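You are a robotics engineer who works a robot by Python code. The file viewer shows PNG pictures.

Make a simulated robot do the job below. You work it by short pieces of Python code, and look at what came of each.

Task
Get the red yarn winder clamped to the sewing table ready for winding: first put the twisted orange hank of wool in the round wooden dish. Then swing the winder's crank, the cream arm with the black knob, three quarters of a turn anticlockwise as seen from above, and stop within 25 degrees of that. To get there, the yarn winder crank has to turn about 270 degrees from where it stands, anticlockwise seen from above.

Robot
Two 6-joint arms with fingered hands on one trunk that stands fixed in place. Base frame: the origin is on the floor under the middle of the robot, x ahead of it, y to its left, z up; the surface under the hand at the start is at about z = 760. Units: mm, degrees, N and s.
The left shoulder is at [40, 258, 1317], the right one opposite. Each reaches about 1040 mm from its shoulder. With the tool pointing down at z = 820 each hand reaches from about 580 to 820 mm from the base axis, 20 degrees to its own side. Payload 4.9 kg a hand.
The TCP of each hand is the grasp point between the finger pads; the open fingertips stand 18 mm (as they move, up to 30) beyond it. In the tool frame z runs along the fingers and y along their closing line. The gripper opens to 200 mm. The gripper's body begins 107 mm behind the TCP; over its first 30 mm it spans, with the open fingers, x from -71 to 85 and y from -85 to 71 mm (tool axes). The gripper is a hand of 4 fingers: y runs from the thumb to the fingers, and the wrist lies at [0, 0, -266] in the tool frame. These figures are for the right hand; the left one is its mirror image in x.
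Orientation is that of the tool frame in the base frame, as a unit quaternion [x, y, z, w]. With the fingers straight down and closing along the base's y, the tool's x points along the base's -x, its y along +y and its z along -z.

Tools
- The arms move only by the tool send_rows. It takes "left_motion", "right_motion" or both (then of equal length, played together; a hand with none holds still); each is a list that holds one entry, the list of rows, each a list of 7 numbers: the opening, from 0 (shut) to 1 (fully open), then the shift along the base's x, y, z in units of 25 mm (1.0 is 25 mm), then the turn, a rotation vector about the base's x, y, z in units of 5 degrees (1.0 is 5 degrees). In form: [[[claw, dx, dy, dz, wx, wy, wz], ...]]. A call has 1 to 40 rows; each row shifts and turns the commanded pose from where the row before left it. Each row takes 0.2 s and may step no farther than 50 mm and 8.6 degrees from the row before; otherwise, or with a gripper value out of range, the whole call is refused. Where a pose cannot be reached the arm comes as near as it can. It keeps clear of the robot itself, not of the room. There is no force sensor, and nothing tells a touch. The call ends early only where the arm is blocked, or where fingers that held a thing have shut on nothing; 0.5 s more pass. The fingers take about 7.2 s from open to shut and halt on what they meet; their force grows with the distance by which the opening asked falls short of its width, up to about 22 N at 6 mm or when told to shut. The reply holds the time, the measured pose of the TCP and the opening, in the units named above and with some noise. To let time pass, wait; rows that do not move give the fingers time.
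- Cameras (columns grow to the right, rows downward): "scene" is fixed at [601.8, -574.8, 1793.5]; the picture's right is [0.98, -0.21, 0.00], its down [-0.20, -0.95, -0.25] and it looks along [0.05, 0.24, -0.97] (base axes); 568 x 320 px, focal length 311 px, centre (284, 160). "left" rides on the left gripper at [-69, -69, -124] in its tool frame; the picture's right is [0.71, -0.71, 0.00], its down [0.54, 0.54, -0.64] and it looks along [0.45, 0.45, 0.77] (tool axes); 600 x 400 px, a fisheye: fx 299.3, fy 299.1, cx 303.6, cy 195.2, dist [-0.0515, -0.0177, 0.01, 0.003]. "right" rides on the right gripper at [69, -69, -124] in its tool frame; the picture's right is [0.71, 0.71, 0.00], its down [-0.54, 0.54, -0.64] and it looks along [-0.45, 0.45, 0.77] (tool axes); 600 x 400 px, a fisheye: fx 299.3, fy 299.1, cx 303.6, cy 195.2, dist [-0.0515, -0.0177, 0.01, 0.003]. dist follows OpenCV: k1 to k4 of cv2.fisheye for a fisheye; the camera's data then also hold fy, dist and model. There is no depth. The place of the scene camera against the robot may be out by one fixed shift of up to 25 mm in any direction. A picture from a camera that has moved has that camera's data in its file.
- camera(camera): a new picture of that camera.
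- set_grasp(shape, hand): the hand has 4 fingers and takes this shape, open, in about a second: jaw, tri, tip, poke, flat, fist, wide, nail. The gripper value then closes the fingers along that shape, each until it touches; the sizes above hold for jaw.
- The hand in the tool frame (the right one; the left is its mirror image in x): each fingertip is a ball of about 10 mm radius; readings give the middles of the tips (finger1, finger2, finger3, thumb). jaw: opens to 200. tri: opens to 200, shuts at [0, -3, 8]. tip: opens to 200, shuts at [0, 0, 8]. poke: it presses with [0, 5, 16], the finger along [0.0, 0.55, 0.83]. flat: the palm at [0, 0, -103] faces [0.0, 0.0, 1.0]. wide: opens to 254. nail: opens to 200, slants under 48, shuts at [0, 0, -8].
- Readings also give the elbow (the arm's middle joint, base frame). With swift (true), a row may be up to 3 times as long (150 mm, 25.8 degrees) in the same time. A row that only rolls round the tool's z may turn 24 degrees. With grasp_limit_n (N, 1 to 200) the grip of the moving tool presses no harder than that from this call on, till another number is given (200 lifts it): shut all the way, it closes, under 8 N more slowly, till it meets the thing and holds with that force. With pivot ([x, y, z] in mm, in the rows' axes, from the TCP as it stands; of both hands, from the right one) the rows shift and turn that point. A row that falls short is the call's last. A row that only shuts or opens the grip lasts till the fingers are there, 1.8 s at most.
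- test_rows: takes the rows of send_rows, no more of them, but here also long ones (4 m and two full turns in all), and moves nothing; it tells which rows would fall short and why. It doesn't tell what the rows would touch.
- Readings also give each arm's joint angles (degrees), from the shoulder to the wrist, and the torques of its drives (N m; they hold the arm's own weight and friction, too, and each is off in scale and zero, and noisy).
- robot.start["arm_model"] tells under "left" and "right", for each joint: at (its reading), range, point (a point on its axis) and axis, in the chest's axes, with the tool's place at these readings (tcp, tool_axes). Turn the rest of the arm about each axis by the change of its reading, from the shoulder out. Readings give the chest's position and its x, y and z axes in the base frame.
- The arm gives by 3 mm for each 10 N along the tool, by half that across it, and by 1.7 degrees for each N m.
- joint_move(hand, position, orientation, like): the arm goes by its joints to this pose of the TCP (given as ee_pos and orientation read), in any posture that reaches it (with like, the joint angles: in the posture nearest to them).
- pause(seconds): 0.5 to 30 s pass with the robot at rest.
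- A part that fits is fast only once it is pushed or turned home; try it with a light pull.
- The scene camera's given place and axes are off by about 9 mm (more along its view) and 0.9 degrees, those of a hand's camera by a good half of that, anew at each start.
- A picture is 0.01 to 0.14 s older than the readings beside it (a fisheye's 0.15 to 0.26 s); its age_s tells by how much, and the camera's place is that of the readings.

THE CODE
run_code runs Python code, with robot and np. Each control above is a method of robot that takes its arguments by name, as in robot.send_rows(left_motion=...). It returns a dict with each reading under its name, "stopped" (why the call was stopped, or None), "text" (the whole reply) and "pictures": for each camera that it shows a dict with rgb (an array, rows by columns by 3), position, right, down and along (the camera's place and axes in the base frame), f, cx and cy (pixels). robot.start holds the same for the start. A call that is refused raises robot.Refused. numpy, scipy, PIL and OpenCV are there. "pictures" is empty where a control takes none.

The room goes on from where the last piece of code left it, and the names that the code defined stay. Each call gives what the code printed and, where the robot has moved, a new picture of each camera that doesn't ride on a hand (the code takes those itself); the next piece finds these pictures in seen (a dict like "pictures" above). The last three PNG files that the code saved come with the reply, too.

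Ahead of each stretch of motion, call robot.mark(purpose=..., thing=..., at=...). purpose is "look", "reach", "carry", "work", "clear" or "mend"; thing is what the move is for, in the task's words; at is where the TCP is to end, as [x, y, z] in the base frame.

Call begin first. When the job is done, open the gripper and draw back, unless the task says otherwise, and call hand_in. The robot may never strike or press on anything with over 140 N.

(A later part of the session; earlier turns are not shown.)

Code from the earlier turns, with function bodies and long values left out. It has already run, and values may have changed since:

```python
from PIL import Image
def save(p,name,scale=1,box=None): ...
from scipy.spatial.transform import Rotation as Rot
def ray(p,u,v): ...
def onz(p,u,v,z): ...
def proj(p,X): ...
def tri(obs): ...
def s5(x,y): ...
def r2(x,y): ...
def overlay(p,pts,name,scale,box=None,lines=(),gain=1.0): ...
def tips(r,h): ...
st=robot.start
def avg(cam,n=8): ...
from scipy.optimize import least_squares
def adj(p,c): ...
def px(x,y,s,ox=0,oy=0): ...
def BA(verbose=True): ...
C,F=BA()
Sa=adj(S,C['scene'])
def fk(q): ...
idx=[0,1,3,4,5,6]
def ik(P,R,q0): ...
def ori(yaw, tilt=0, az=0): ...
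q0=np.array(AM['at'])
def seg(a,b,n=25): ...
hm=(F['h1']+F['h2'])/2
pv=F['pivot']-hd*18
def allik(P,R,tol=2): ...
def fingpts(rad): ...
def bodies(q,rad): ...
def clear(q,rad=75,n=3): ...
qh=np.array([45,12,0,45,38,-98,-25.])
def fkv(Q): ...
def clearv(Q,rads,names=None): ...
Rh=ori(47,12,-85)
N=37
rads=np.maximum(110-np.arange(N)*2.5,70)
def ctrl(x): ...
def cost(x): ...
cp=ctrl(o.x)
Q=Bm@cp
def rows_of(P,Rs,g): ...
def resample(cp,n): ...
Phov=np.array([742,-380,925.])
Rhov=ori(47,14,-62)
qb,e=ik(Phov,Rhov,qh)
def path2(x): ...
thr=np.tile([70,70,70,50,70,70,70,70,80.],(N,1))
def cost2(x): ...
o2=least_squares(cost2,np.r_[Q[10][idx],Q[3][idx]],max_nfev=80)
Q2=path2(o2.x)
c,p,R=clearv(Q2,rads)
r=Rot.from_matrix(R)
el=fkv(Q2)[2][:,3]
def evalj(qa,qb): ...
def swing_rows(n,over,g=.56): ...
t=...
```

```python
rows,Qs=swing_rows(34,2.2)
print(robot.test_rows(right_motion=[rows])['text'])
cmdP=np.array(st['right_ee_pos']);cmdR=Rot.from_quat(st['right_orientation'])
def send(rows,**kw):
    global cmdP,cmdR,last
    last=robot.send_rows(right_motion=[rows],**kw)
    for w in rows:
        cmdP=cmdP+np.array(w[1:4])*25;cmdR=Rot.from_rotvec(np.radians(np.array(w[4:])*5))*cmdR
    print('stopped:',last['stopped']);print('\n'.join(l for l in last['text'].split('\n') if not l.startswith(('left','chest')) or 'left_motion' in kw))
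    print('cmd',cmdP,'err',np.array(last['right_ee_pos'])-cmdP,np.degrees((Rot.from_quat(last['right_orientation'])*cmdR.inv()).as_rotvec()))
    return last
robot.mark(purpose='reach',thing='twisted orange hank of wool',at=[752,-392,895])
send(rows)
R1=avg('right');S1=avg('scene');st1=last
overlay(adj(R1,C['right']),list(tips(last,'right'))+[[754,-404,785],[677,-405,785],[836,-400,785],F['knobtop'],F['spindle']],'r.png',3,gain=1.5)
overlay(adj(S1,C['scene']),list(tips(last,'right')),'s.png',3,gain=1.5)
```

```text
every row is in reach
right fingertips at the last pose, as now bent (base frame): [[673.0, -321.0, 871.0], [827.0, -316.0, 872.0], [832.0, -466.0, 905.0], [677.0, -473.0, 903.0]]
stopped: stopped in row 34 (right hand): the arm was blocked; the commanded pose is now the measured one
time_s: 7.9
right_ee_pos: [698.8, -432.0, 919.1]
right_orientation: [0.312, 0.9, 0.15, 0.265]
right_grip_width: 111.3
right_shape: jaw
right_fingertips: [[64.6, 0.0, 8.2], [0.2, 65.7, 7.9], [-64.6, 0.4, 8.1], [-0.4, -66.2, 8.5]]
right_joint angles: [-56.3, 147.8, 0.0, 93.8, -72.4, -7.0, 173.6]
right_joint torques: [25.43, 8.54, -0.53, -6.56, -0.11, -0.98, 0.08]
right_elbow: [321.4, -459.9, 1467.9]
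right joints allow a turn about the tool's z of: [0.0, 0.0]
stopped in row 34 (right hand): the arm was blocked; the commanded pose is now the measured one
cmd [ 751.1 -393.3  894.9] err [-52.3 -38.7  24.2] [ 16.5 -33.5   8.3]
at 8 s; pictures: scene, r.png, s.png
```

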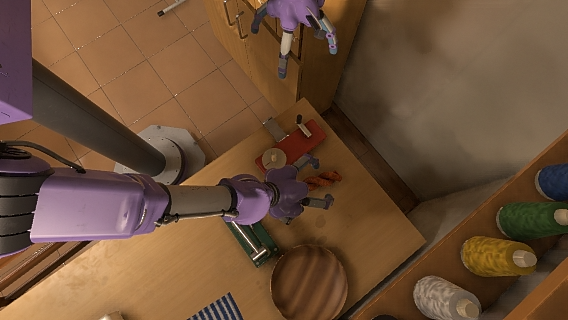

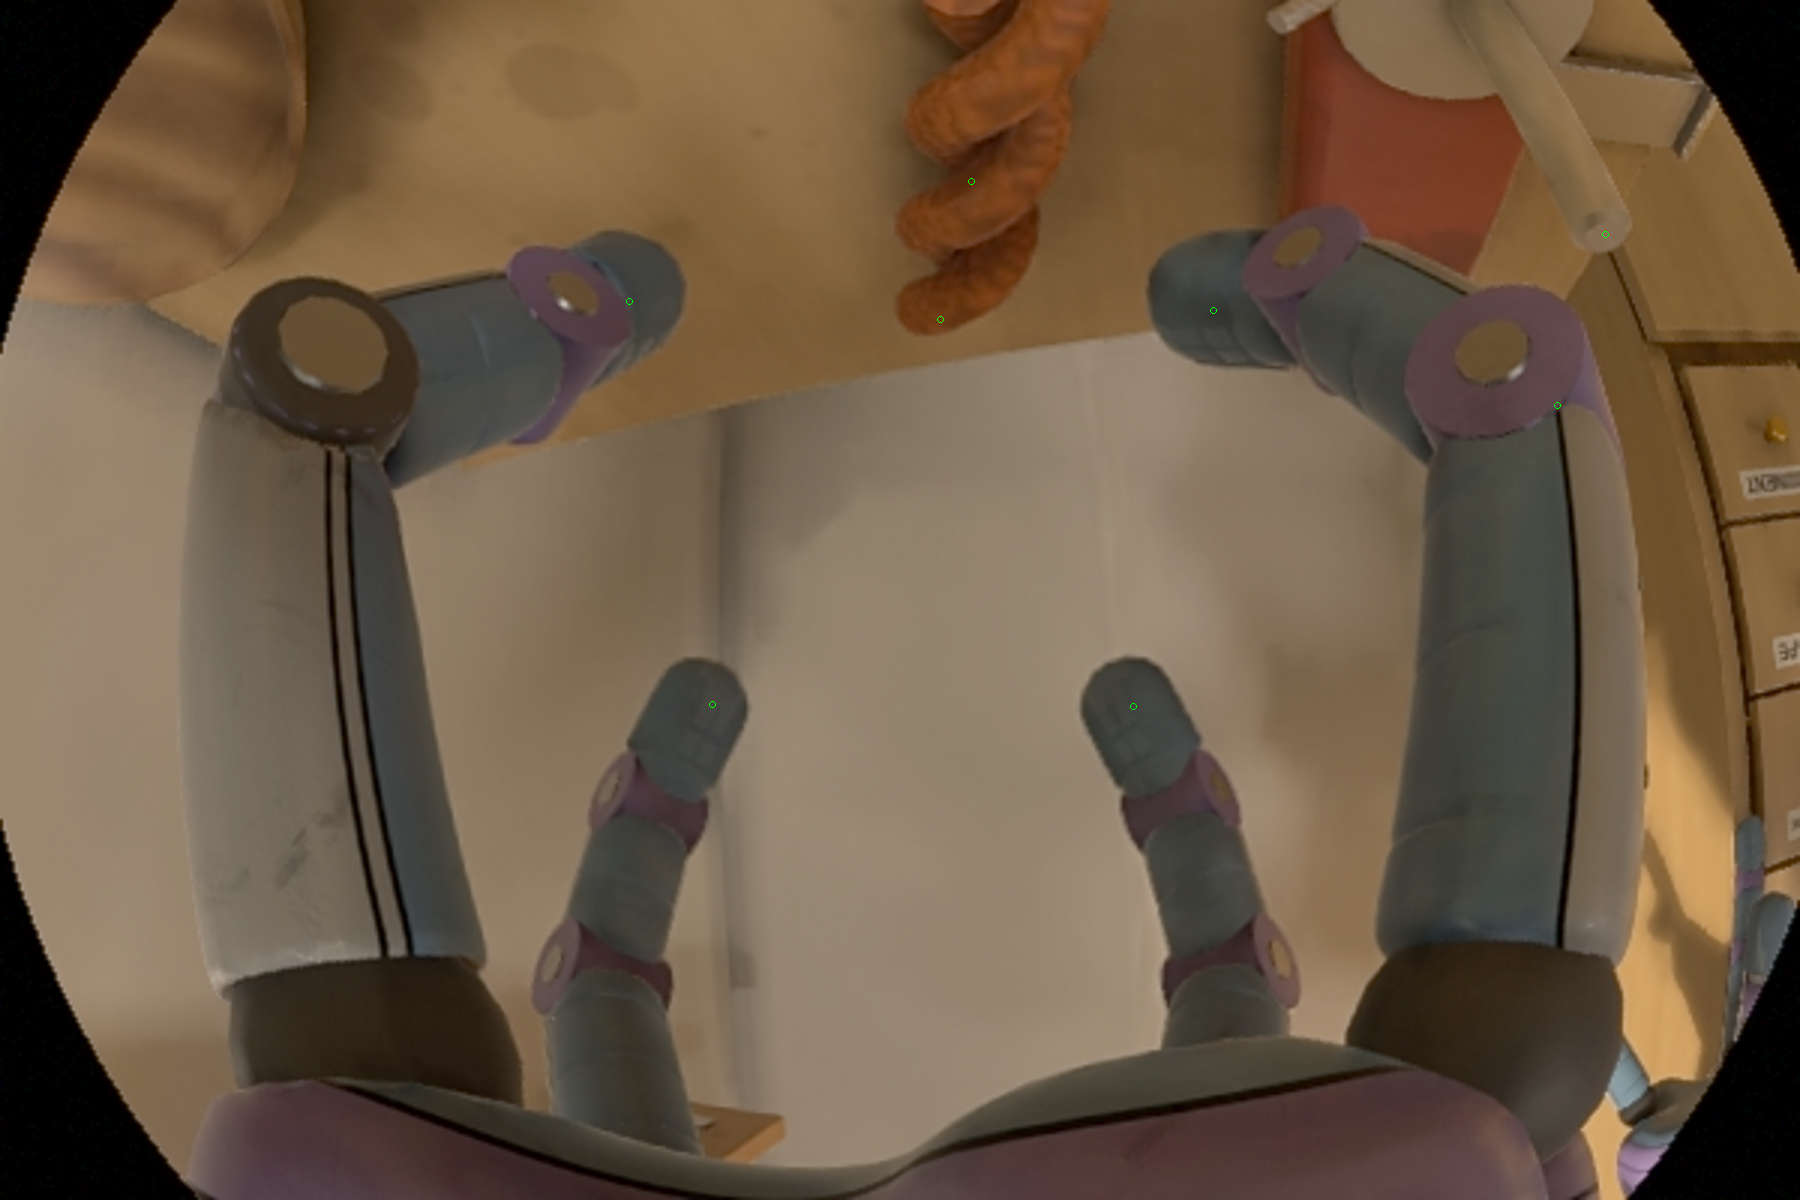

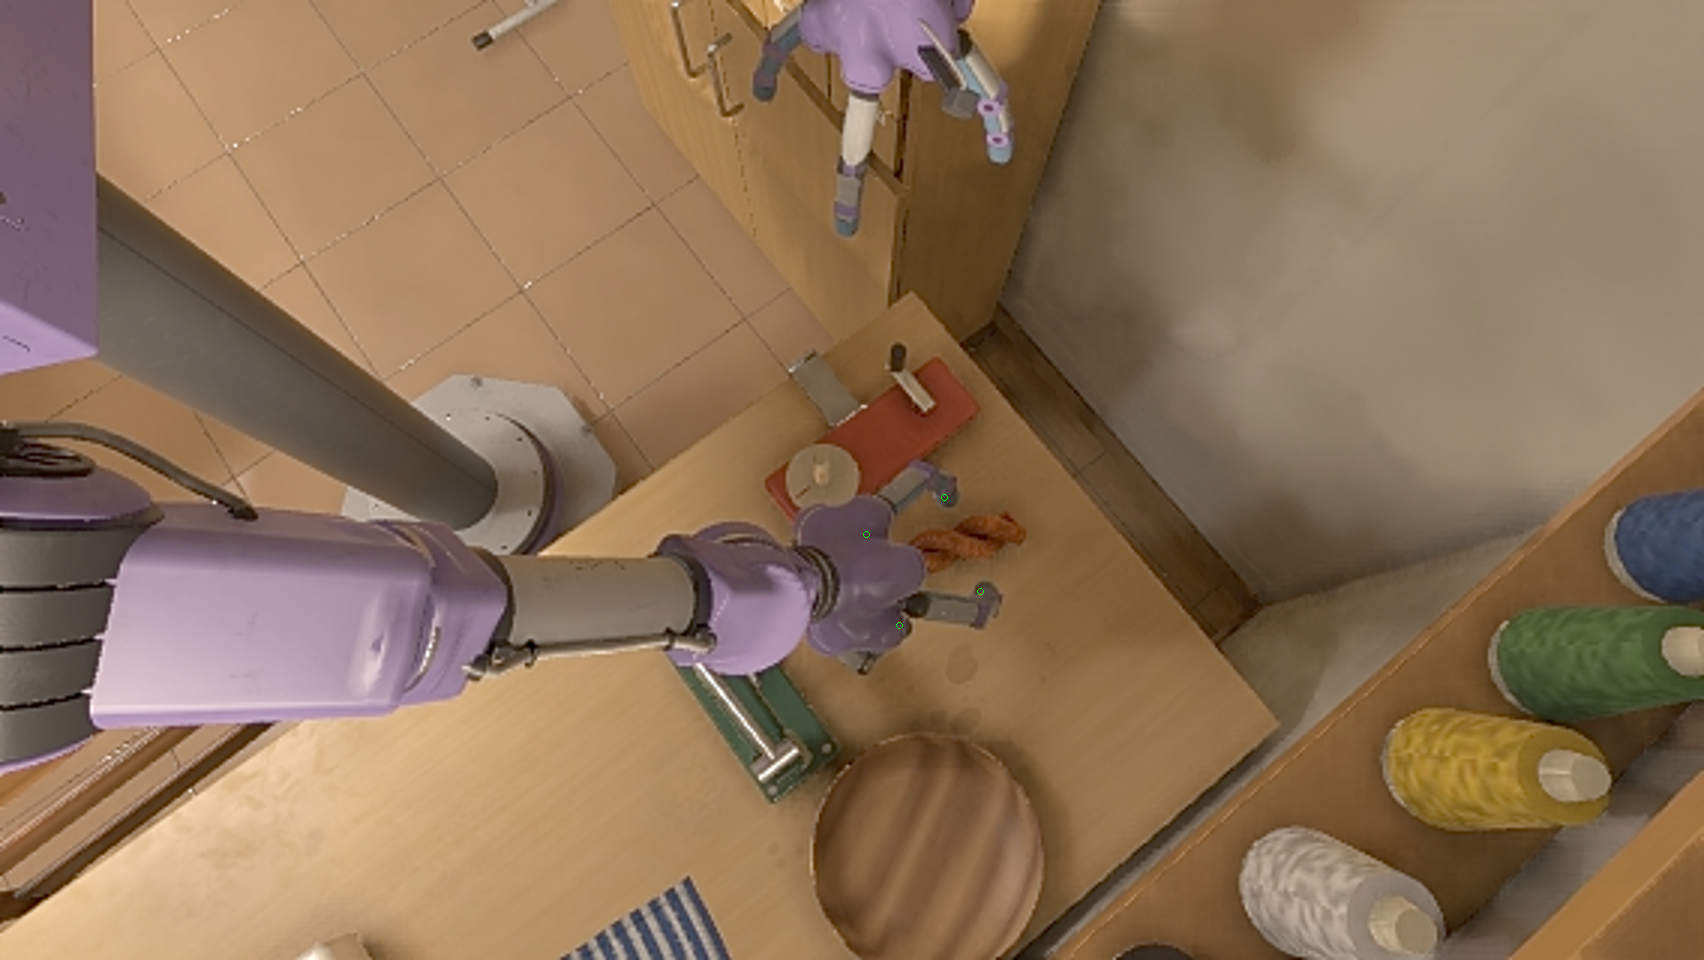

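```python
q1=np.array(st1['right_joint angles'])
p,R,pts,ax=fk(q1);print(p,R.as_matrix().T.round(2).tolist(),pts,clear(q1,65,6))
Sa1=adj(S1,C['scene'])
L=np.linalg.norm(hm-pv);dirh=(hm-pv)*[1,1,0];dirh/=np.linalg.norm(dirh);a0=np.degrees(np.arcsin((hm-pv)[2]/L));print(L,a0)
lines=[[pv,pv+L*(dirh*np.cos(np.radians(a))+[0,0,np.sin(np.radians(a))])] for a in (a0,a0-15,a0-30)]
overlay(Sa,[],'a.png',10,(190,170,290,275),lines=lines,gain=1.5);overlay(Sa1,[pts[5],F['h1'],F['h2']],'b.png',10,(190,170,290,275),lines=lines,gain=1.5)
im=Image.new('RGB',(2000,1050));im.paste(Image.open('a.png'),(0,0));im.paste(Image.open('b.png'),(1000,0));im.save('c.png')
import os;os.remove('a.png');os.remove('b.png')
```

```text
[ 698.5 -432.2  918.9] [[-0.67, 0.64, -0.38], [0.48, 0.76, 0.44], [0.57, 0.11, -0.81]] [[  40.  -181.7 1316.5]
 [  40.  -258.1 1316.5]
 [ 118.8 -317.8 1369.1]
 [ 320.8 -456.9 1464.5]
 [ 409.6 -469.9 1368.3]
 [ 546.8 -460.3 1135.4]
 [ 578.2 -454.5 1090.6]] [(18, 'neck', 'handle'), (23, 'wrist', 'handle'), (40, 'neck', 'rod'), (42, 'wrist', 'rod'), (43, 'palm', 'rod'), (45, 'fore', 'handle')]
195.4272761200357 34.12823097107805
at 8 s; pictures: c.png
```

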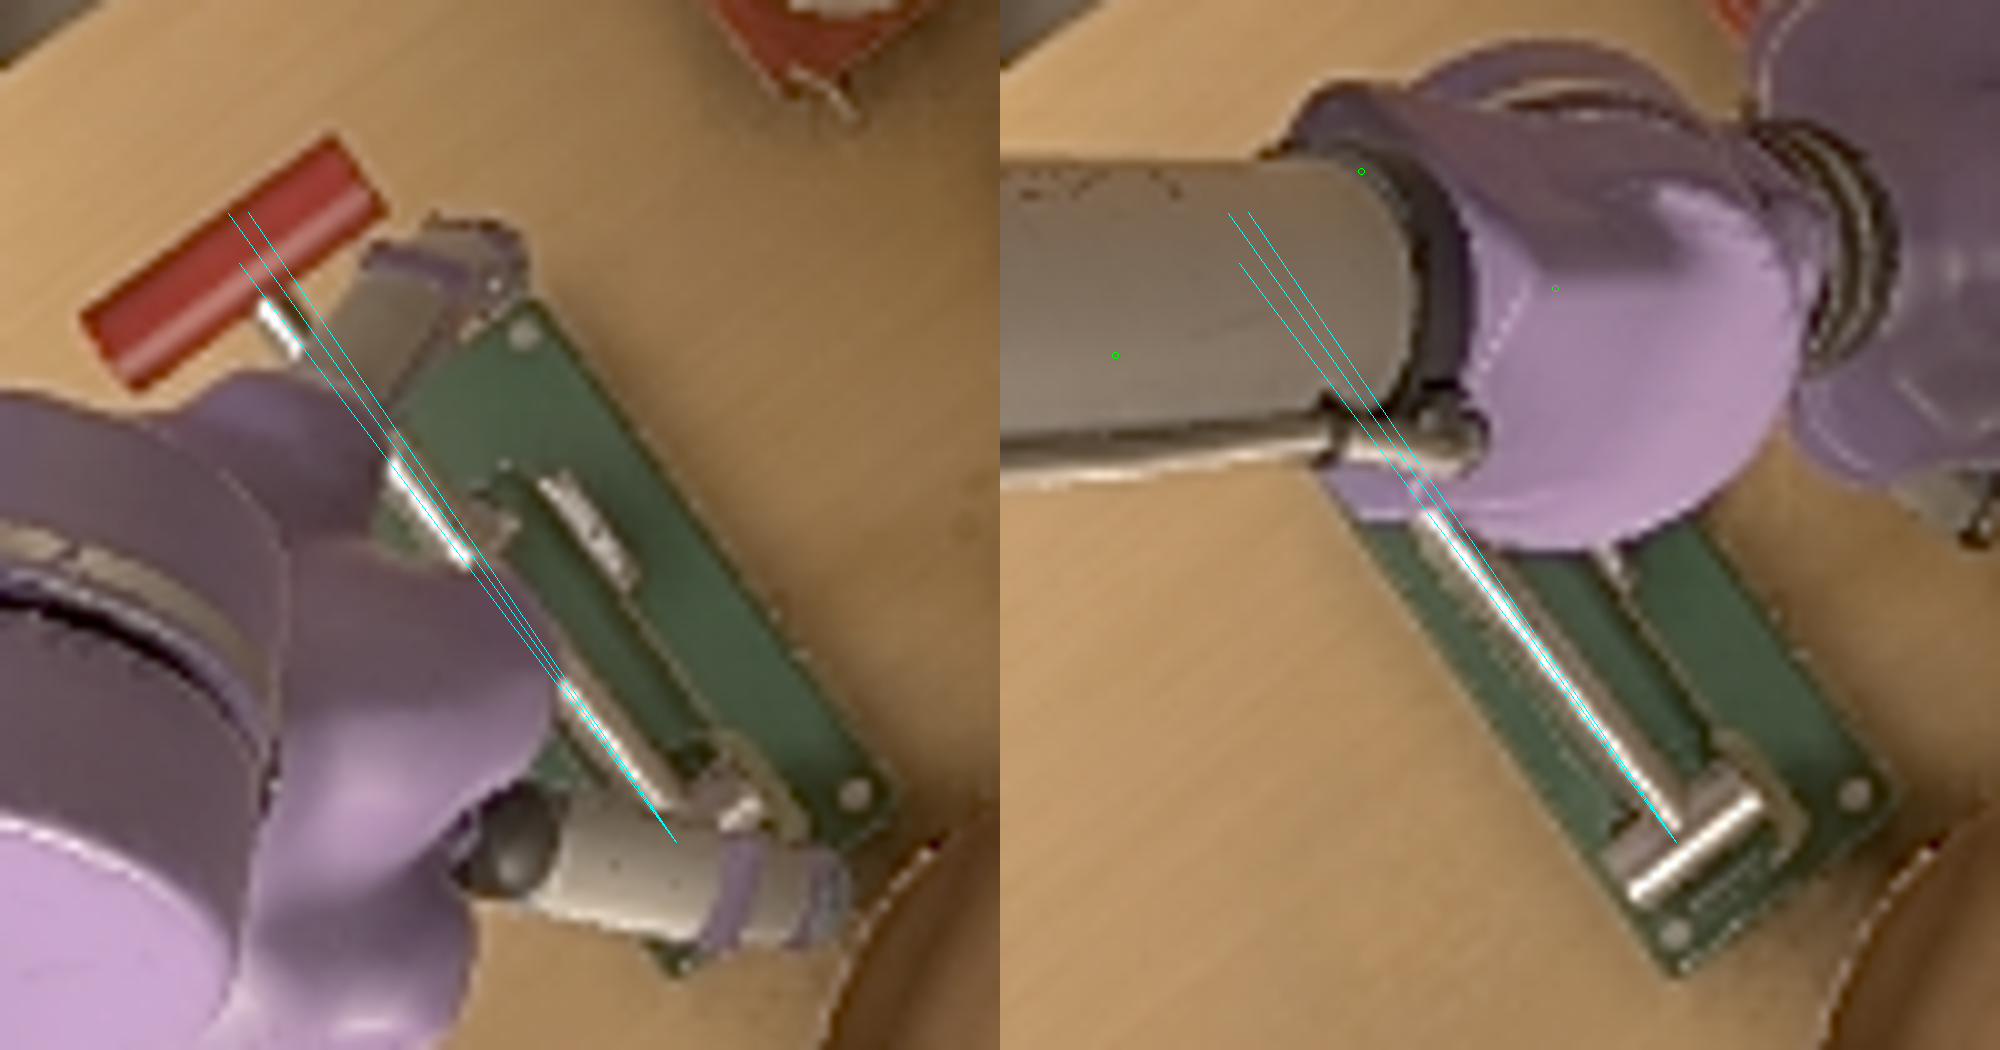

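```python
def fingpts(rad):
    k=rad*.3+72
    return np.concatenate([np.r_[seg([55*a,55*b,-105],[k*a,k*b,-38],5),seg([k*a,k*b,-38],[rad*a,rad*b,8],5)] for a,b in((1,0),(0,1),(-1,0),(0,-1))])
Phov=np.array([750,-392,880.]);qb,e=ik(Phov,Rh,qh);print(qb,e,clear(qb,65))
def path3(x):
    qa=np.zeros(7);qa[idx]=x[:6];qm=np.zeros(7);qm[idx]=x[6:]
    u=np.linspace(0,1,15)[1:,None]
    return np.r_[np.linspace(q1,qa,23),(1-u)**2*qa+2*u*(1-u)*qm+u*u*qb]
thr=np.tile([70,70,70,45,70,70,70,70,90.],(N,1))
thr[:,:2]=np.minimum(70,(18+np.arange(N)*10))[:,None]; thr[-7:,:2]=np.array([62,58,55,52,48,44,40])[:,None]
rads=np.full(N,65.)
def cost3(x):
    Q=path3(x);c,p,R=clearv(Q,rads);r=Rot.from_matrix(R)
    dp=np.diff(p,axis=0);dr=np.degrees((r[1:]*r[:-1].inv()).as_rotvec())
    pp=p[:23];d=pp[-1]-pp[0];t=np.clip((pp-pp[0])@d/(d@d),0,1);dev=np.linalg.norm(pp-pp[0]-t[:,None]*d,axis=1).max()
    return np.r_[dp.ravel()/25,dr.ravel()/5,np.maximum(thr-c,0).ravel()/3,max(dev-150,0)/5]
lo=[-20,10,80,-40,-120,-60]+[0,0,50,0,-150,-60];hi=[60,66,135,100,-35,120]+[70,60,135,100,-40,100]
o3=least_squares(cost3,np.r_[[15,60,122,50,-70,30],[25,10,115,50,-130,0]],bounds=(lo,hi),max_nfev=100)
Q3=path3(o3.x);c,p,R=clearv(Q3,rads);r=Rot.from_matrix(R);el=fkv(Q3)[2]
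for i in range(N): print(i,Q3[i].round(),p[i].round(),(R[i][:,2]*10).round(),c[i].round()[[0,1,2,4,7,8]],round(np.degrees((r[i]*r[max(i-1,0)].inv()).magnitude()),1),el[i,3].round(),el[i,5].round())
print(evalj(q1,Q3[22]))
```

```text
[  51.     6.8    0.    47.9   33.2 -119.7  -12.6] 1.6942538793847826e-12 [(42, 'elb', 'handle'), (42, 'fing', 'spindle'), (55, 'fore', 'handle')]
0 [-56. 148.   0.  94. -72.  -7. 174.] [ 698. -432.  919.] [ 6.  1. -8.] [ 23.  43.  55. 204. 326. 220.] 0.0 [ 321. -457. 1464.] [ 547. -460. 1135.]
1 [-52. 144.   0.  95. -66.  -8. 170.] [ 708. -443.  953.] [ 6.  1. -8.] [ 36.  42.  60. 218. 325. 196.] 7.2 [ 299. -477. 1475.] [ 541. -475. 1157.]
2 [-48. 140.   0.  97. -59. -10. 166.] [ 717. -453.  987.] [ 7.  1. -7.] [ 41.  40.  70. 228. 324. 175.] 7.2 [ 277. -496. 1483.] [ 533. -487. 1177.]
3 [-45. 137.   0.  98. -52. -11. 162.] [ 723. -463. 1021.] [ 7.  1. -7.] [ 45.  44.  83. 225. 327. 154.] 7.2 [ 254. -514. 1487.] [ 525. -498. 1195.]
4 [-41. 133.   0. 100. -45. -12. 158.] [ 728. -472. 1054.] [ 8.  1. -6.] [ 42.  53.  98. 227. 332. 130.] 7.2 [ 230. -531. 1488.] [ 517. -506. 1211.]
5 [-37. 129.   0. 101. -39. -13. 155.] [ 731. -481. 1085.] [ 8.  1. -5.] [ 46.  66. 113. 233. 324. 111.] 7.1 [ 207. -547. 1486.] [ 508. -513. 1226.]
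6 [-33. 125.   0. 103. -32. -15. 151.] [ 733. -489. 1115.] [ 9.  1. -5.] [ 54.  80. 128. 240. 315.  98.] 7.0 [ 185. -562. 1481.] [ 500. -517. 1240.]
7 [-29. 122.   0. 104. -25. -16. 147.] [ 733. -496. 1144.] [ 9.  1. -4.] [ 67.  95. 144. 250. 309.  90.] 6.8 [ 164. -575. 1473.] [ 492. -520. 1252.]
8 [-25. 118.   0. 106. -19. -17. 143.] [ 732. -502. 1170.] [ 9.  1. -4.] [ 83. 110. 162. 262. 306.  87.] 6.7 [ 144. -587. 1462.] [ 484. -521. 1264.]
9 [-21. 114.   0. 107. -12. -18. 139.] [ 730. -505. 1195.] [10.  1. -3.] [100. 126. 177. 276. 306.  88.] 6.5 [ 126. -598. 1448.] [ 477. -521. 1275.]
10 [-17. 111.   0. 108.  -5. -20. 135.] [ 727. -507. 1217.] [10.  0. -3.] [118. 143. 191. 291. 307.  86.] 6.3 [ 110. -607. 1432.] [ 471. -519. 1286.]
11 [-13. 107.   0. 110.   2. -21. 132.] [ 724. -505. 1238.] [10.  0. -2.] [137. 153. 205. 296. 307.  83.] 6.1 [  97. -615. 1415.] [ 465. -515. 1297.]
12 [ -9. 103.   0. 111.   8. -22. 128.] [ 720. -501. 1258.] [10.  0. -2.] [146. 162. 220. 299. 307.  86.] 5.9 [  86. -621. 1395.] [ 459. -510. 1307.]
13 [ -5.  99.   0. 113.  15. -24. 124.] [ 716. -493. 1277.] [10.  0. -2.] [156. 171. 235. 303. 303.  86.] 5.7 [  78. -626. 1374.] [ 454. -504. 1318.]
14 [ -2.  96.   0. 114.  22. -25. 120.] [ 712. -482. 1295.] [10.  1. -1.] [166. 180. 252. 299. 299.  90.] 5.5 [  74. -629. 1353.] [ 449. -496. 1330.]
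15 [  2.  92.   0. 116.  29. -26. 116.] [ 708. -467. 1314.] [10.  1. -1.] [175. 189. 268. 291. 294. 100.] 5.4 [  72. -631. 1331.] [ 445. -488. 1342.]
16 [  6.  88.   0. 117.  35. -27. 113.] [ 703. -449. 1333.] [10.  1. -1.] [185. 200. 286. 285. 288. 112.] 5.4 [  74. -631. 1309.] [ 440. -478. 1354.]
17 [ 10.  85.   0. 119.  42. -29. 109.] [ 697. -426. 1354.] [10.  2. -1.] [199. 214. 307. 280. 265. 129.] 5.4 [  78. -630. 1288.] [ 435. -468. 1367.]
18 [ 14.  81.   0. 120.  49. -30. 105.] [ 689. -401. 1377.] [10.  2. -0.] [215. 229. 330. 278. 240. 149.] 5.5 [  86. -627. 1267.] [ 429. -457. 1381.]
19 [ 18.  77.   0. 122.  55. -31. 101.] [ 678. -372. 1401.] [10.  3.  0.] [231. 246. 356. 277. 216. 173.] 5.7 [  97. -622. 1248.] [ 423. -446. 1396.]
20 [ 22.  73.   0. 123.  62. -32.  97.] [ 664. -341. 1428.] [9. 3. 1.] [250. 266. 377. 283. 198. 200.] 5.9 [ 110. -616. 1230.] [ 416. -434. 1412.]
21 [ 26.  70.   0. 125.  69. -34.  93.] [ 646. -308. 1457.] [9. 4. 1.] [259. 276. 367. 297. 190. 232.] 6.2 [ 126. -608. 1214.] [ 407. -422. 1427.]
22 [ 30.  66.   0. 126.  76. -35.  90.] [ 623. -275. 1487.] [8. 5. 2.] [248. 281. 358. 318. 185. 242.] 6.5 [ 144. -599. 1201.] [ 398. -409. 1444.]
23 [ 27.  57.   0. 127.  73. -48.  82.] [ 644. -268. 1414.] [9. 5. 0.] [197. 231. 314. 241. 143. 267.] 11.8 [ 161. -572. 1152.] [ 410. -393. 1408.]
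24 [ 25.  49.   0. 127.  71. -61.  75.] [ 661. -269. 1349.] [ 9.  4. -1.] [156. 191. 283. 184. 138. 268.] 11.3 [ 173. -541. 1110.] [ 421. -381. 1379.]
25 [ 24.  42.   0. 125.  68. -72.  67.] [ 675. -276. 1291.] [ 9.  4. -2.] [123. 160. 261. 149. 121. 267.] 10.9 [ 182. -507. 1076.] [ 435. -371. 1353.]
26 [ 23.  35.   0. 123.  66. -82.  60.] [ 687. -285. 1236.] [ 9.  3. -4.] [ 99. 136. 247. 125. 120. 269.] 10.6 [ 190. -474. 1049.] [ 451. -363. 1330.]
27 [ 23.  29.   0. 120.  63. -90.  53.] [ 698. -297. 1185.] [ 9.  2. -5.] [ 83. 117. 239. 113. 124. 271.] 10.4 [ 197. -441. 1030.] [ 471. -357. 1308.]
28 [ 24.  24.   0. 116.  60. -98.  45.] [ 707. -308. 1135.] [ 8.  2. -6.] [ 72.  98. 235.  88. 136. 272.] 10.3 [ 206. -410. 1017.] [ 494. -351. 1288.]
29 [  25.   19.    0.  111.   57. -105.   38.] [ 715. -317. 1088.] [ 7.  1. -7.] [ 66.  83. 226.  69. 163. 264.] 10.3 [ 217. -383. 1011.] [ 521. -345. 1267.]
30 [  27.   16.    0.  105.   54. -110.   31.] [ 722. -325. 1044.] [ 6.  1. -8.] [ 63.  73. 212.  69. 177. 262.] 10.3 [ 230. -358. 1010.] [ 551. -339. 1247.]
31 [  29.   12.    0.   98.   51. -115.   23.] [ 729. -332. 1004.] [ 5.  0. -8.] [ 61.  68. 201.  77. 182. 265.] 10.3 [ 246. -338. 1014.] [ 584. -334. 1226.]
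32 [  32.   10.    0.   90.   47. -118.   16.] [ 735. -339.  968.] [ 4. -0. -9.] [ 56.  68. 190.  92. 190. 271.] 10.3 [ 264. -322. 1023.] [ 618. -328. 1207.]
33 [  36.    8.    0.   81.   44. -120.    9.] [ 741. -346.  938.] [ 3. -1. -9.] [ 54.  70. 182.  90. 185. 267.] 10.1 [ 283. -311. 1037.] [ 653. -324. 1187.]
34 [  40.    7.    0.   71.   40. -121.    2.] [ 747. -357.  913.] [  2.  -1. -10.] [ 56.  66. 175.  95. 179. 263.] 9.8 [ 305. -304. 1055.] [ 687. -323. 1170.]
35 [  45.    7.    0.   60.   37. -121.   -5.] [ 750. -371.  893.] [  1.  -2. -10.] [ 50.  63. 167. 108. 182. 258.] 9.3 [ 327. -301. 1079.] [ 718. -327. 1153.]
36 [  51.    7.    0.   48.   33. -120.  -13.] [ 750. -392.  880.] [  0.  -2. -10.] [ 42.  61. 158. 126. 195. 246.] 8.7 [ 349. -302. 1109.] [ 745. -337. 1140.]
(array([ 23.,  40.,  55.,  62., 202., 228., 229., 178.,  82.]), 168, 0, array([ 733., -275., 1487.]), 694)
at 8 s; pictures: none, as the robot has not moved
```

```python
def q7(x):
    q=np.zeros(7);q[idx]=x;return q
def path4(x):
    qa,qc,qm=q7(x[:6]),q7(x[6:12]),q7(x[12:])
    u=np.linspace(0,1,13)[1:,None]
    return np.r_[np.linspace(q1,qa,11),np.linspace(qa,qc,15)[1:],(1-u)**2*qc+2*u*(1-u)*qm+u*u*qb]
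thr=np.tile([75,75,70,45,80,80,80,80,130.],(N,1))
thr[:,:2]=np.minimum(80,(20+np.arange(N)*10))[:,None]; thr[-9:,:2]=np.array([74,68,62,58,55,52,48,44,40])[:,None]
def cost4(x):
    Q=path4(x);c,p,R=clearv(Q,rads);r=Rot.from_matrix(R)
    dp=np.diff(p,axis=0);dr=np.degrees((r[1:]*r[:-1].inv()).as_rotvec())
    return np.r_[dp.ravel()/20,dr.ravel()/5,np.diff(Q,axis=0).ravel()/20,np.maximum(thr-c,0).ravel()/5]
lo=[-50,100,90,-80,-80,0]+[-20,10,80,-40,-120,-60]+[0,0,50,0,-150,-60];hi=[30,144,135,80,-15,168]+[60,62,135,100,-35,120]+[70,60,135,100,-40,100]
o4=least_squares(cost4,np.r_[[-20,130,120,0,-20,80],[10,60,125,55,-60,30],[25,10,115,50,-130,0]],bounds=(lo,hi),max_nfev=100)
Q4=path4(o4.x);c,p,R=clearv(Q4,rads);r=Rot.from_matrix(R);el=fkv(Q4)[2]
for i in range(N): print(i,Q4[i].round(),p[i].round(),(R[i][:,2]*10).round(),c[i].round()[[0,1,2,4,7,8]],round(np.degrees((r[i]*r[max(i-1,0)].inv()).magnitude()),1),el[i,3].round(),el[i,5].round())
print(evalj(q1,Q4[10]),evalj(Q4[10],Q4[24]))
```

```text
0 [-56. 148.   0.  94. -72.  -7. 174.] [ 698. -432.  919.] [ 6.  1. -8.] [ 23.  43.  55. 204. 326. 220.] 0.0 [ 321. -457. 1464.] [ 547. -460. 1135.]
1 [-52. 146.   0.  96. -58.  -8. 157.] [ 711. -436.  956.] [ 6.  1. -8.] [ 36.  42.  70. 202. 315. 201.] 4.6 [ 304. -468. 1479.] [ 544. -465. 1160.]
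2 [-48. 144.   0.  97. -45.  -9. 140.] [ 722. -441.  993.] [ 7.  1. -7.] [ 42.  42.  79. 207. 303. 185.] 4.5 [ 286. -479. 1492.] [ 540. -468. 1185.]
3 [-44. 142.   0.  99. -31. -10. 123.] [ 729. -447. 1028.] [ 7.  1. -7.] [ 48.  48.  88. 213. 291. 163.] 4.2 [ 267. -490. 1503.] [ 535. -470. 1208.]
4 [-40. 140.   0. 101. -17. -11. 106.] [ 733. -453. 1061.] [ 8.  1. -6.] [ 58.  59. 101. 220. 284. 149.] 3.7 [ 248. -500. 1512.] [ 529. -471. 1231.]
5 [-36. 137.   0. 103.  -3. -12.  89.] [ 733. -459. 1091.] [ 8.  0. -6.] [ 68.  73. 116. 228. 279. 144.] 3.2 [ 228. -510. 1519.] [ 523. -471. 1252.]
6 [-32. 135.   0. 105.  11. -13.  72.] [ 730. -463. 1118.] [ 8.  0. -6.] [ 77.  86. 133. 236. 276. 134.] 2.6 [ 209. -520. 1524.] [ 515. -471. 1273.]
7 [-28. 133.   0. 107.  25. -14.  55.] [ 725. -464. 1141.] [ 8.  0. -6.] [ 87.  99. 150. 242. 273. 128.] 2.2 [ 189. -529. 1527.] [ 507. -469. 1294.]
8 [-24. 131.   0. 109.  39. -15.  38.] [ 717. -461. 1161.] [ 8.  0. -6.] [ 97. 110. 167. 246. 268. 131.] 2.1 [ 170. -539. 1528.] [ 498. -467. 1313.]
9 [-20. 129.   0. 110.  53. -16.  21.] [ 707. -453. 1179.] [ 8.  0. -6.] [107. 120. 185. 246. 260. 141.] 2.5 [ 151. -547. 1527.] [ 489. -464. 1332.]
10 [-16. 127.   0. 112.  67. -17.   4.] [ 695. -440. 1196.] [ 8.  1. -6.] [112. 128. 204. 242. 250. 155.] 3.3 [ 133. -556. 1524.] [ 479. -460. 1350.]
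11 [-13. 122.   0. 113.  67. -22.   4.] [ 688. -456. 1197.] [ 8.  0. -6.] [108. 126. 199. 257. 266. 145.] 3.1 [ 117. -575. 1501.] [ 470. -467. 1349.]
12 [-11. 117.   0. 114.  68. -28.   5.] [ 680. -468. 1195.] [ 8.  0. -6.] [103. 123. 196. 269. 279. 138.] 2.8 [ 103. -591. 1476.] [ 461. -471. 1346.]
13 [ -8. 112.   0. 116.  68. -34.   5.] [ 673. -477. 1193.] [ 8. -0. -6.] [ 99. 119. 193. 277. 289. 133.] 2.6 [  92. -605. 1448.] [ 454. -473. 1344.]
14 [ -5. 106.   0. 117.  68. -40.   6.] [ 666. -482. 1191.] [ 8. -0. -6.] [ 94. 114. 187. 282. 296. 130.] 2.3 [  83. -616. 1418.] [ 447. -473. 1341.]
15 [ -3. 101.   0. 118.  69. -45.   6.] [ 660. -484. 1188.] [ 8. -0. -6.] [ 90. 109. 181. 284. 300. 129.] 2.0 [  76. -624. 1387.] [ 442. -471. 1339.]
16 [ -0.  96.   0. 119.  69. -51.   7.] [ 655. -483. 1185.] [ 8. -1. -6.] [ 85. 103. 176. 283. 300. 132.] 1.8 [  73. -629. 1355.] [ 437. -467. 1337.]
17 [  2.  91.   0. 120.  69. -57.   7.] [ 651. -478. 1184.] [ 8. -1. -6.] [ 82.  97. 172. 280. 298. 137.] 1.5 [  72. -631. 1323.] [ 434. -462. 1336.]
18 [  5.  86.   0. 121.  70. -62.   7.] [ 647. -471. 1183.] [ 8. -1. -6.] [ 80.  92. 170. 275. 292. 143.] 1.3 [  75. -630. 1291.] [ 431. -454. 1336.]
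19 [  8.  80.   0. 122.  70. -68.   8.] [ 645. -461. 1183.] [ 8. -1. -6.] [ 80.  88. 171. 266. 285. 152.] 1.1 [  81. -626. 1259.] [ 428. -446. 1337.]
20 [ 10.  75.   0. 123.  70. -74.   8.] [ 643. -450. 1185.] [ 8. -1. -6.] [ 80.  87. 174. 256. 275. 162.] 0.9 [  89. -619. 1229.] [ 426. -435. 1339.]
21 [ 13.  70.   0. 124.  71. -80.   9.] [ 641. -436. 1189.] [ 8. -0. -6.] [ 81.  88. 181. 244. 264. 174.] 0.8 [ 100. -609. 1200.] [ 424. -424. 1342.]
22 [ 15.  65.   0. 125.  71. -85.   9.] [ 639. -421. 1194.] [ 8. -0. -6.] [ 85.  92. 190. 232. 252. 185.] 0.8 [ 114. -596. 1173.] [ 422. -412. 1347.]
23 [ 18.  60.   0. 126.  71. -91.  10.] [ 638. -405. 1202.] [ 8. -0. -6.] [ 93. 100. 202. 219. 238. 194.] 0.8 [ 129. -580. 1148.] [ 420. -400. 1353.]
24 [ 21.  55.   0. 127.  72. -97.  10.] [ 637. -389. 1211.] [ 8. -0. -6.] [103. 111. 216. 207. 223. 204.] 0.9 [ 147. -562. 1125.] [ 417. -386. 1361.]
25 [  21.   46.    0.  128.   69. -105.   10.] [ 637. -378. 1193.] [ 8. -0. -6.] [ 94. 103. 209. 193. 212. 220.] 2.1 [ 165. -527. 1087.] [ 423. -371. 1350.]
26 [  23.   38.    0.  126.   67. -112.   10.] [ 641. -373. 1177.] [ 8. -1. -6.] [ 86.  98. 202. 182. 204. 229.] 2.6 [ 183. -490. 1059.] [ 433. -359. 1341.]
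27 [  24.   31.    0.  124.   64. -118.   10.] [ 649. -370. 1159.] [ 8. -1. -7.] [ 79.  94. 194. 174. 198. 229.] 3.1 [ 199. -453. 1039.] [ 449. -351. 1333.]
28 [  26.   25.    0.  121.   61. -123.    9.] [ 661. -369. 1140.] [ 7. -1. -7.] [ 72.  91. 186. 166. 194. 228.] 3.7 [ 216. -419. 1027.] [ 471. -344. 1325.]
29 [  28.   20.    0.  116.   58. -127.    7.] [ 674. -367. 1117.] [ 7. -1. -7.] [ 66.  91. 179. 156. 193. 228.] 4.2 [ 232. -387. 1022.] [ 499. -338. 1315.]
30 [  30.   16.    0.  110.   55. -129.    6.] [ 690. -365. 1092.] [ 6. -1. -8.] [ 62.  83. 174. 144. 190. 233.] 4.7 [ 249. -360. 1023.] [ 532. -332. 1303.]
31 [  33.   12.    0.  103.   52. -130.    4.] [ 707. -362. 1063.] [ 5. -1. -8.] [ 62.  77. 172. 133. 179. 234.] 5.2 [ 265. -338. 1028.] [ 569. -326. 1287.]
32 [  36.   10.    0.   94.   49. -131.    1.] [ 724. -359. 1031.] [ 4. -1. -9.] [ 65.  73. 171. 113. 173. 234.] 5.7 [ 282. -320. 1037.] [ 608. -321. 1268.]
33 [  39.    8.    0.   84.   45. -130.   -2.] [ 739. -359.  997.] [ 3. -2. -9.] [ 64.  71. 172. 100. 175. 241.] 6.1 [ 299. -308. 1051.] [ 648. -317. 1244.]
34 [  43.    7.    0.   73.   41. -127.   -5.] [ 750. -363.  960.] [  2.  -2. -10.] [ 60.  70. 173.  99. 165. 249.] 6.4 [ 316. -301. 1067.] [ 687. -317. 1214.]
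35 [  47.    6.    0.   61.   37. -124.   -9.] [ 755. -373.  921.] [  1.  -2. -10.] [ 52.  67. 169. 107. 171. 245.] 6.6 [ 333. -299. 1086.] [ 720. -323. 1179.]
36 [  51.    7.    0.   48.   33. -120.  -13.] [ 750. -392.  880.] [  0.  -2. -10.] [ 42.  61. 158. 126. 195. 246.] 6.7 [ 349. -302. 1109.] [ 745. -337. 1140.]
(array([ 23.,  41.,  55.,  62., 200., 221., 203., 247., 125.]), 43, 0, array([ 733., -432., 1196.]), 299) (array([ 77.,  87., 167., 260., 201., 200., 190., 221., 126.]), 60, 14, array([ 695., -389., 1211.]), 169)
at 8 s; pictures: none, as the robot has not moved
```

```python
def jm(q):
    global cmdP,cmdR,last
    p,R,_,_=fk(q)
    last=robot.joint_move(hand='right',position=p.tolist(),orientation=R.as_quat().tolist(),like=q.tolist())
    cmdP,cmdR=p,R
    print(last['stopped'],last['time_s'],last['right_ee_pos'],last['right_joint angles'],q)
    assert last['stopped'] is None and np.abs(np.array(last['right_joint angles'])-q).max()<12
robot.mark(purpose='mend',thing='twisted orange hank of wool',at=fk(Q4[24])[0].round().tolist())
jm(Q4[10]); R2=avg('right',3); st2=last
jm(Q4[24]); R3=avg('right',3); st3=last
u=np.linspace(0,1,13)[:,None];Qr=(1-u)**2*Q4[24]+2*u*(1-u)*q7(o4.x[12:])+u*u*qb
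p,R,_,_=fkv(Qr);rows=rows_of(p,Rot.from_matrix(R),.56)
t=robot.test_rows(right_motion=[rows])['text'];print(t);assert t.startswith('every')
robot.mark(purpose='reach',thing='twisted orange hank of wool',at=Phov.tolist())
send(rows)
R4=avg('right');S4=avg('scene');st4=last
overlay(adj(R2,C['right']),[],'r2.png',2,gain=1.5)
overlay(adj(R4,C['right']),list(tips(last,'right'))+[[754,-404,785],[677,-405,785],[836,-400,785],F['knobtop'],F['spindle']],'r.png',3,gain=1.5)
overlay(adj(S4,C['scene']),list(tips(last,'right'))+[F['h1'],F['h2']],'s.png',3,gain=1.5)
```

```text
None 13.0 [694.9, -439.5, 1196.6] [-15.9, 127.0, 0.0, 112.4, 66.0, -16.8, 5.1] [-15.9 127.1   0.  112.3  66.9 -16.7   4. ]
None 14.7 [637.0, -389.2, 1211.7] [-7.3, 125.8, 0.0, 127.4, 56.9, -35.0, 44.2] [ 20.7  54.5   0.  127.4  71.5 -96.8  10. ]
Traceback (most recent call last):
  File "code18", line 10, in <module>
    jm(Q4[24]); R3=avg('right',3); st3=last
    ~~^^^^^^^^
  File "code18", line 7, in jm
    assert last['stopped'] is None and np.abs(np.array(last['right_joint angles'])-q).max()<12
           ^^^^^^^^^^^^^^^^^^^^^^^^^^^^^^^^^^^^^^^^^^^^^^^^^^^^^^^^^^^^^^^^^^^^^^^^^^^^^^^^^^^
AssertionError
at 15 s; pictures: scene
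```

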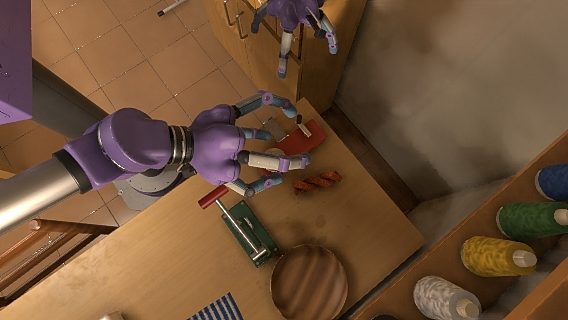

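```python
st3=last;q3=np.array(last['right_joint angles']);print(last['text'])
for m in range(27,33):
    p,R,_,_=fk(Q4[m]);print(m,Q4[m],evalj(q3,Q4[m]),allik(p,R))
for qq in ([30,22,0,120,60,-128,9],[32,20,0,116,58,-128,7],[34,18,0,114,58,-130,7],[34,14,0,110,58,-130,7]):
    print(qq,fk(np.array(qq))[0],evalj(q3,np.array(qq)))
R3=avg('right',4);S3=avg('scene')
overlay(adj(R2,C['right']),[],'r2.png',2,gain=1.5)
overlay(adj(S3,C['scene']),list(tips(last,'right'))+[F['h1'],F['h2']],'s.png',3,gain=1.5)
```

```text
time_s: 14.7
left_ee_pos: [746.6, -48.6, 1052.2]
left_orientation: [0.252, 0.968, 0.001, -0.001]
left_grip_width: 199.9
left_shape: jaw
left_fingertips: [[-109.0, 0.8, 7.9], [-0.8, 110.2, 8.3], [110.2, -0.5, 7.2], [-0.3, -109.9, 7.7]]
left_joint angles: [88.8, -23.5, 0.0, 2.2, 35.8, -111.3, 120.6]
left_joint torques: [34.21, -1.02, 0.8, 12.14, 0.15, 0.0, -0.07]
left_elbow: [384.1, 108.6, 1343.9]
right_ee_pos: [637.0, -389.2, 1211.7]
right_orientation: [0.306, 0.829, 0.156, 0.44]
right_grip_width: 111.3
right_shape: jaw
right_fingertips: [[64.6, 0.0, 8.2], [0.2, 65.7, 7.9], [-64.6, 0.4, 8.1], [-0.4, -66.2, 8.5]]
right_joint angles: [-7.3, 125.8, 0.0, 127.4, 56.9, -35.0, 44.2]
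right_joint torques: [13.69, 16.56, -0.61, -6.02, -0.88, -0.37, 0.02]
right_elbow: [97.4, -560.1, 1528.1]
chest position: [0.2, -0.5, 1316.2]
chest axes: [[1.0, 0.0001, 0.0], [-0.0001, 1.0, -0.0002], [0.0, 0.0002, 1.0]]
27 [  24.    31.5    0.   124.1   64.1 -118.1    9.6] (array([ 64.,  72., 159., 221., 169., 166., 157., 195., 135.]), 88, 0, array([ 649., -370., 1225.]), 225) [array([  24. ,   31.5,    0. ,  124.1,   64.1, -118.1,    9.6]), array([ 24.1,  31.2,   0. , 124.1, 164. , 118.4, 109.5])]
28 [  25.7   25.5    0.   120.5   61.4 -123.     8.6] (array([ 52.,  63., 145., 202., 162., 159., 146., 192., 117.]), 107, 0, array([ 661., -369., 1228.]), 276) [array([  25.7,   25.5,    0. ,  120.5,   61.4, -123. ,    8.6]), array([ 25.7,  25.5,   0. , 120.5, 156.1, 122.9, 103.4])]
29 [  27.8   20.3    0.   115.8   58.4 -126.6    7.3] (array([ 40.,  55., 130., 182., 153., 152., 134., 191.,  96.]), 131, 0, array([ 674., -367., 1233.]), 339) [array([  27.8,   20.3,    0. ,  115.8,   58.4, -126.6,    7.3]), array([ 27.8,  20.3,   0. , 115.8, 148.7, 126.6,  97.6])]
30 [  30.2   15.9    0.   109.7   55.3 -129.1    5.6] (array([ 29.,  52., 114., 160., 143., 149., 126., 190.,  70.]), 160, 0, array([ 690., -365., 1239.]), 417) [array([  30.2,   15.9,    0. ,  109.7,   55.3, -129.1,    5.6]), array([ 30.2,  15.9,   0. , 109.7, 142.5, 129.1,  92.8])]
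31 [  32.9   12.3    0.   102.5   52.  -130.4    3.6] (array([ 25.,  54.,  97., 137., 131., 139., 127., 179.,  42.]), 193, 0, array([ 707., -362., 1248.]), 508) [array([  32.9,   12.3,    0. ,  102.5,   52. , -130.4,    3.6]), array([ 32.9,  12.3,   0. , 102.5, 137.5, 130.4,  89. ])]
32 [  35.9    9.6    0.    94.    48.6 -130.6    1.1] (array([ 25.,  49.,  81., 113., 113., 131., 118., 173.,  11.]), 232, 0, array([ 724., -359., 1258.]), 612) [array([  35.9,    9.6,    0. ,   94. ,   48.6, -130.6,    1.1]), array([ 35.9,   9.6,   0. ,  94. , 133.8, 130.6,  86.3])]
[30, 22, 0, 120, 60, -128, 9] [ 667.8 -366.7 1170.8] (array([ 71.,  82., 163., 231., 160., 158., 146., 185., 109.]), 114, 2, array([ 668., -367., 1236.]), 284)
[32, 20, 0, 116, 58, -128, 7] [ 684.3 -370.6 1163.8] (array([ 62.,  83., 161., 226., 157., 156., 141., 185.,  91.]), 132, 1, array([ 684., -371., 1243.]), 325)
[34, 18, 0, 114, 58, -130, 7] [ 691.9 -365.1 1166.3] (array([ 58.,  84., 162., 230., 151., 150., 134., 179.,  82.]), 141, 3, array([ 692., -365., 1247.]), 351)
[34, 14, 0, 110, 58, -130, 7] [ 703.2 -337.8 1132.2] (array([ 51.,  74., 139., 200., 118., 122., 101., 158.,  72.]), 151, 2, array([ 703., -338., 1245.]), 414)
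at 15 s; pictures: r2.png, s.png
```

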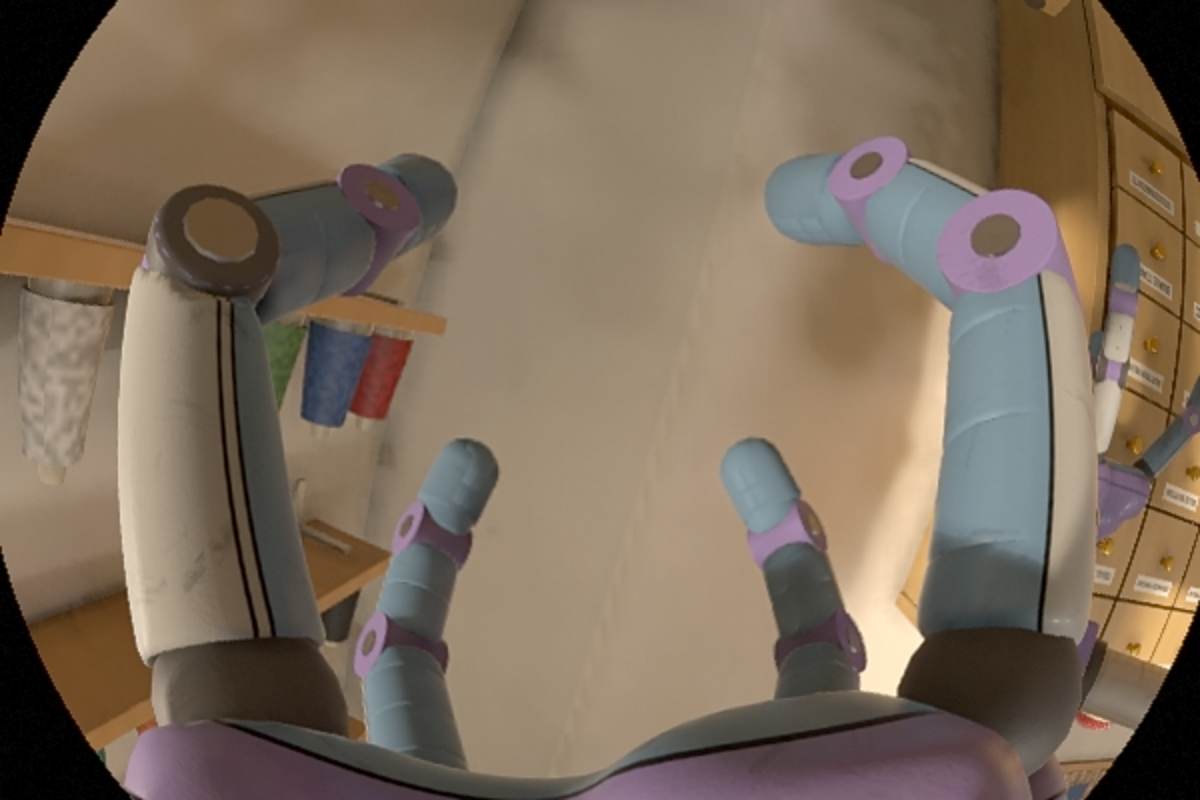

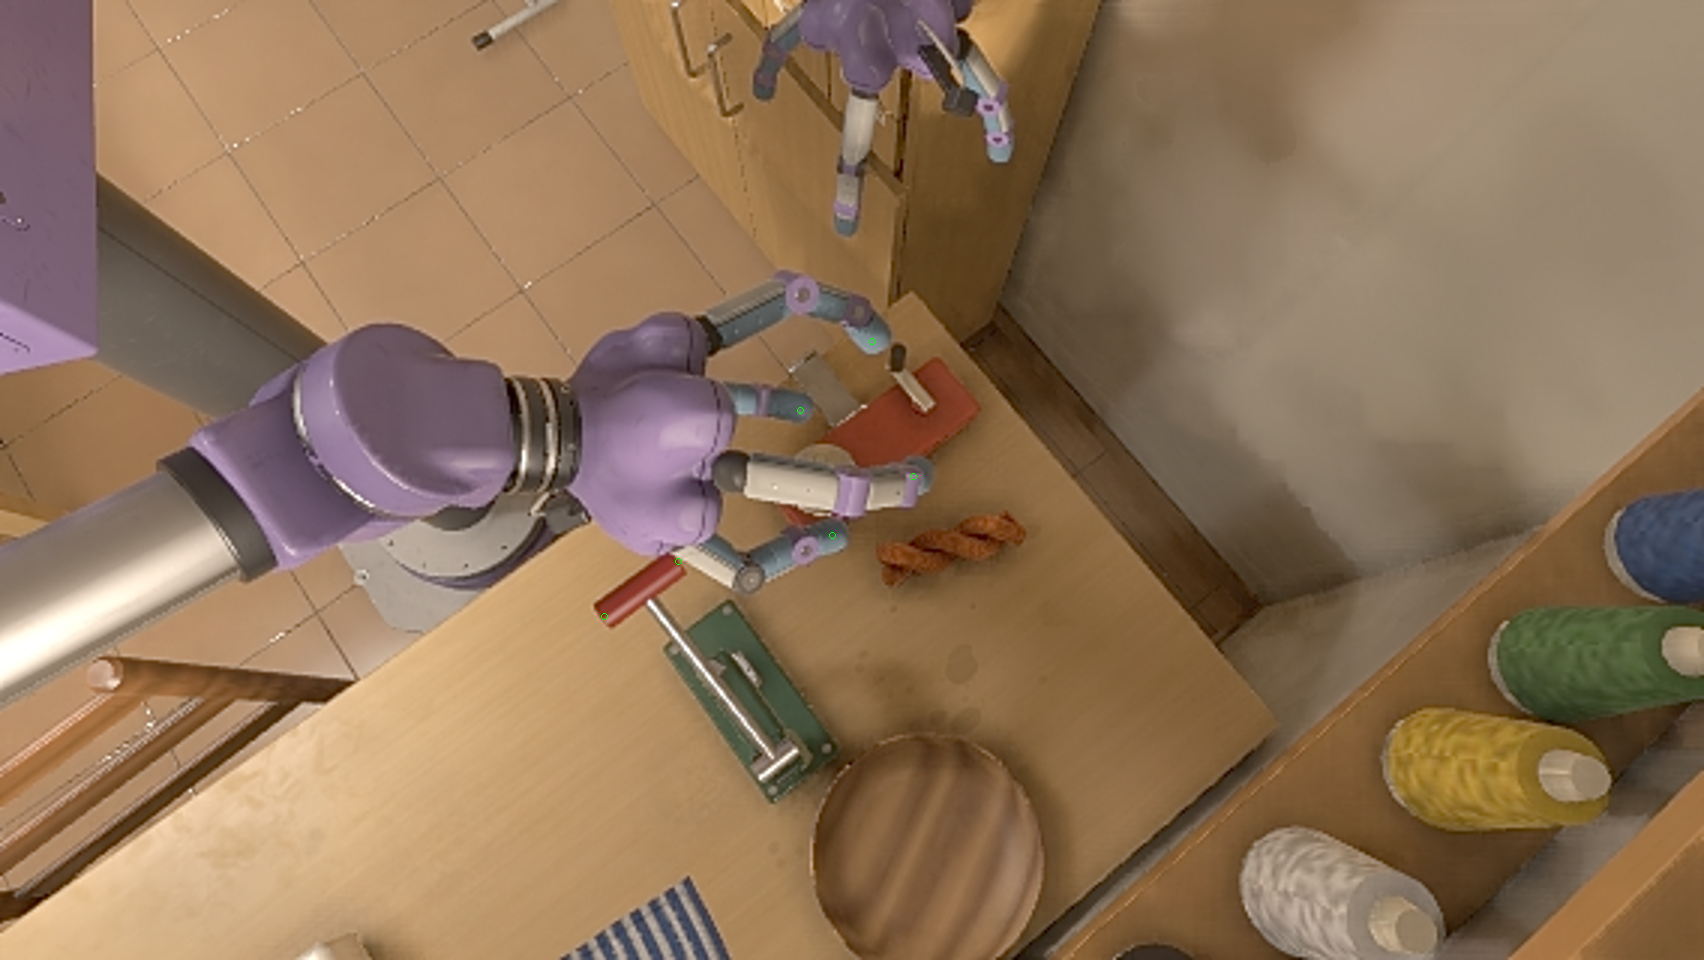

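```python
qc=np.array([30,22,0,120,60,-126,9.])
u=np.linspace(0,1,11)[:,None];Qr=(1-u)**2*qc+2*u*(1-u)*np.array([35,5,0,95,48,-135,2])+u*u*qb
c,p,R=clearv(Qr,np.full(11,65.));print(np.c_[p,c].round());rows=rows_of(p,Rot.from_matrix(R),.56)
print(np.linalg.norm(np.array(rows)[:,1:4],axis=1)*25,np.linalg.norm(np.array(rows)[:,4:],axis=1)*5,evalj(q3,qc))
assert c.min()>38
robot.mark(purpose='reach',thing='twisted orange hank of wool',at=Phov.tolist())
jm(qc)
t=robot.test_rows(right_motion=[rows])['text'];print(t);assert t.startswith('every')
send(rows)
R4=avg('right');S4=avg('scene');st4=last
overlay(adj(R4,C['right']),list(tips(last,'right'))+[[754,-404,785],[677,-405,785],[836,-400,785],F['knobtop'],F['spindle']],'r.png',3,gain=1.5)
overlay(adj(S4,C['scene']),list(tips(last,'right'))+[F['h1'],F['h2']],'s.png',3,gain=1.5)
```

```text
[[ 671. -360. 1174.   71.   98.  218.  241.  158.  157.  146.  182.  226.]
 [ 686. -364. 1144.   63.   87.  202.  215.  149.  151.  133.  184.  219.]
 [ 700. -366. 1114.   59.   78.  189.  189.  142.  150.  126.  186.  219.]
 [ 714. -367. 1083.   57.   72.  180.  164.  136.  144.  128.  179.  225.]
 [ 725. -367. 1052.   58.   68.  174.  140.  127.  137.  126.  177.  222.]
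 [ 736. -366. 1021.   58.   65.  170.  118.  113.  135.  118.  179.  226.]
 [ 744. -367.  991.   57.   64.  169.   98.  106.  138.  117.  180.  235.]
 [ 750. -369.  962.   55.   64.  168.   82.  105.  141.  125.  173.  244.]
 [ 754. -373.  933.   51.   64.  167.   67.  107.  136.  116.  173.  243.]
 [ 754. -381.  906.   47.   63.  165.   54.  115.  138.  114.  180.  244.]
 [ 750. -392.  880.   42.   61.  158.   42.  126.  149.  122.  195.  246.]]
[33.4 33.6 33.5 33.1 32.4 31.3 30.2 29.1 28.4 28.5] [4.6 4.7 4.8 4.9 4.9 4.9 4.9 4.9 4.8 4.7] (array([ 71.,  83., 166., 234., 153., 155., 141., 179., 111.]), 111, 2, array([ 671., -360., 1236.]), 283)
Traceback (most recent call last):
  File "code20", line 7, in <module>
    jm(qc)
    ~~^^^^
  File "code18", line 4, in jm
    last=robot.joint_move(hand='right',position=p.tolist(),orientation=R.as_quat().tolist(),like=q.tolist())
Refused: it found no way there; nothing moved
at 15 s; pictures: scene
```

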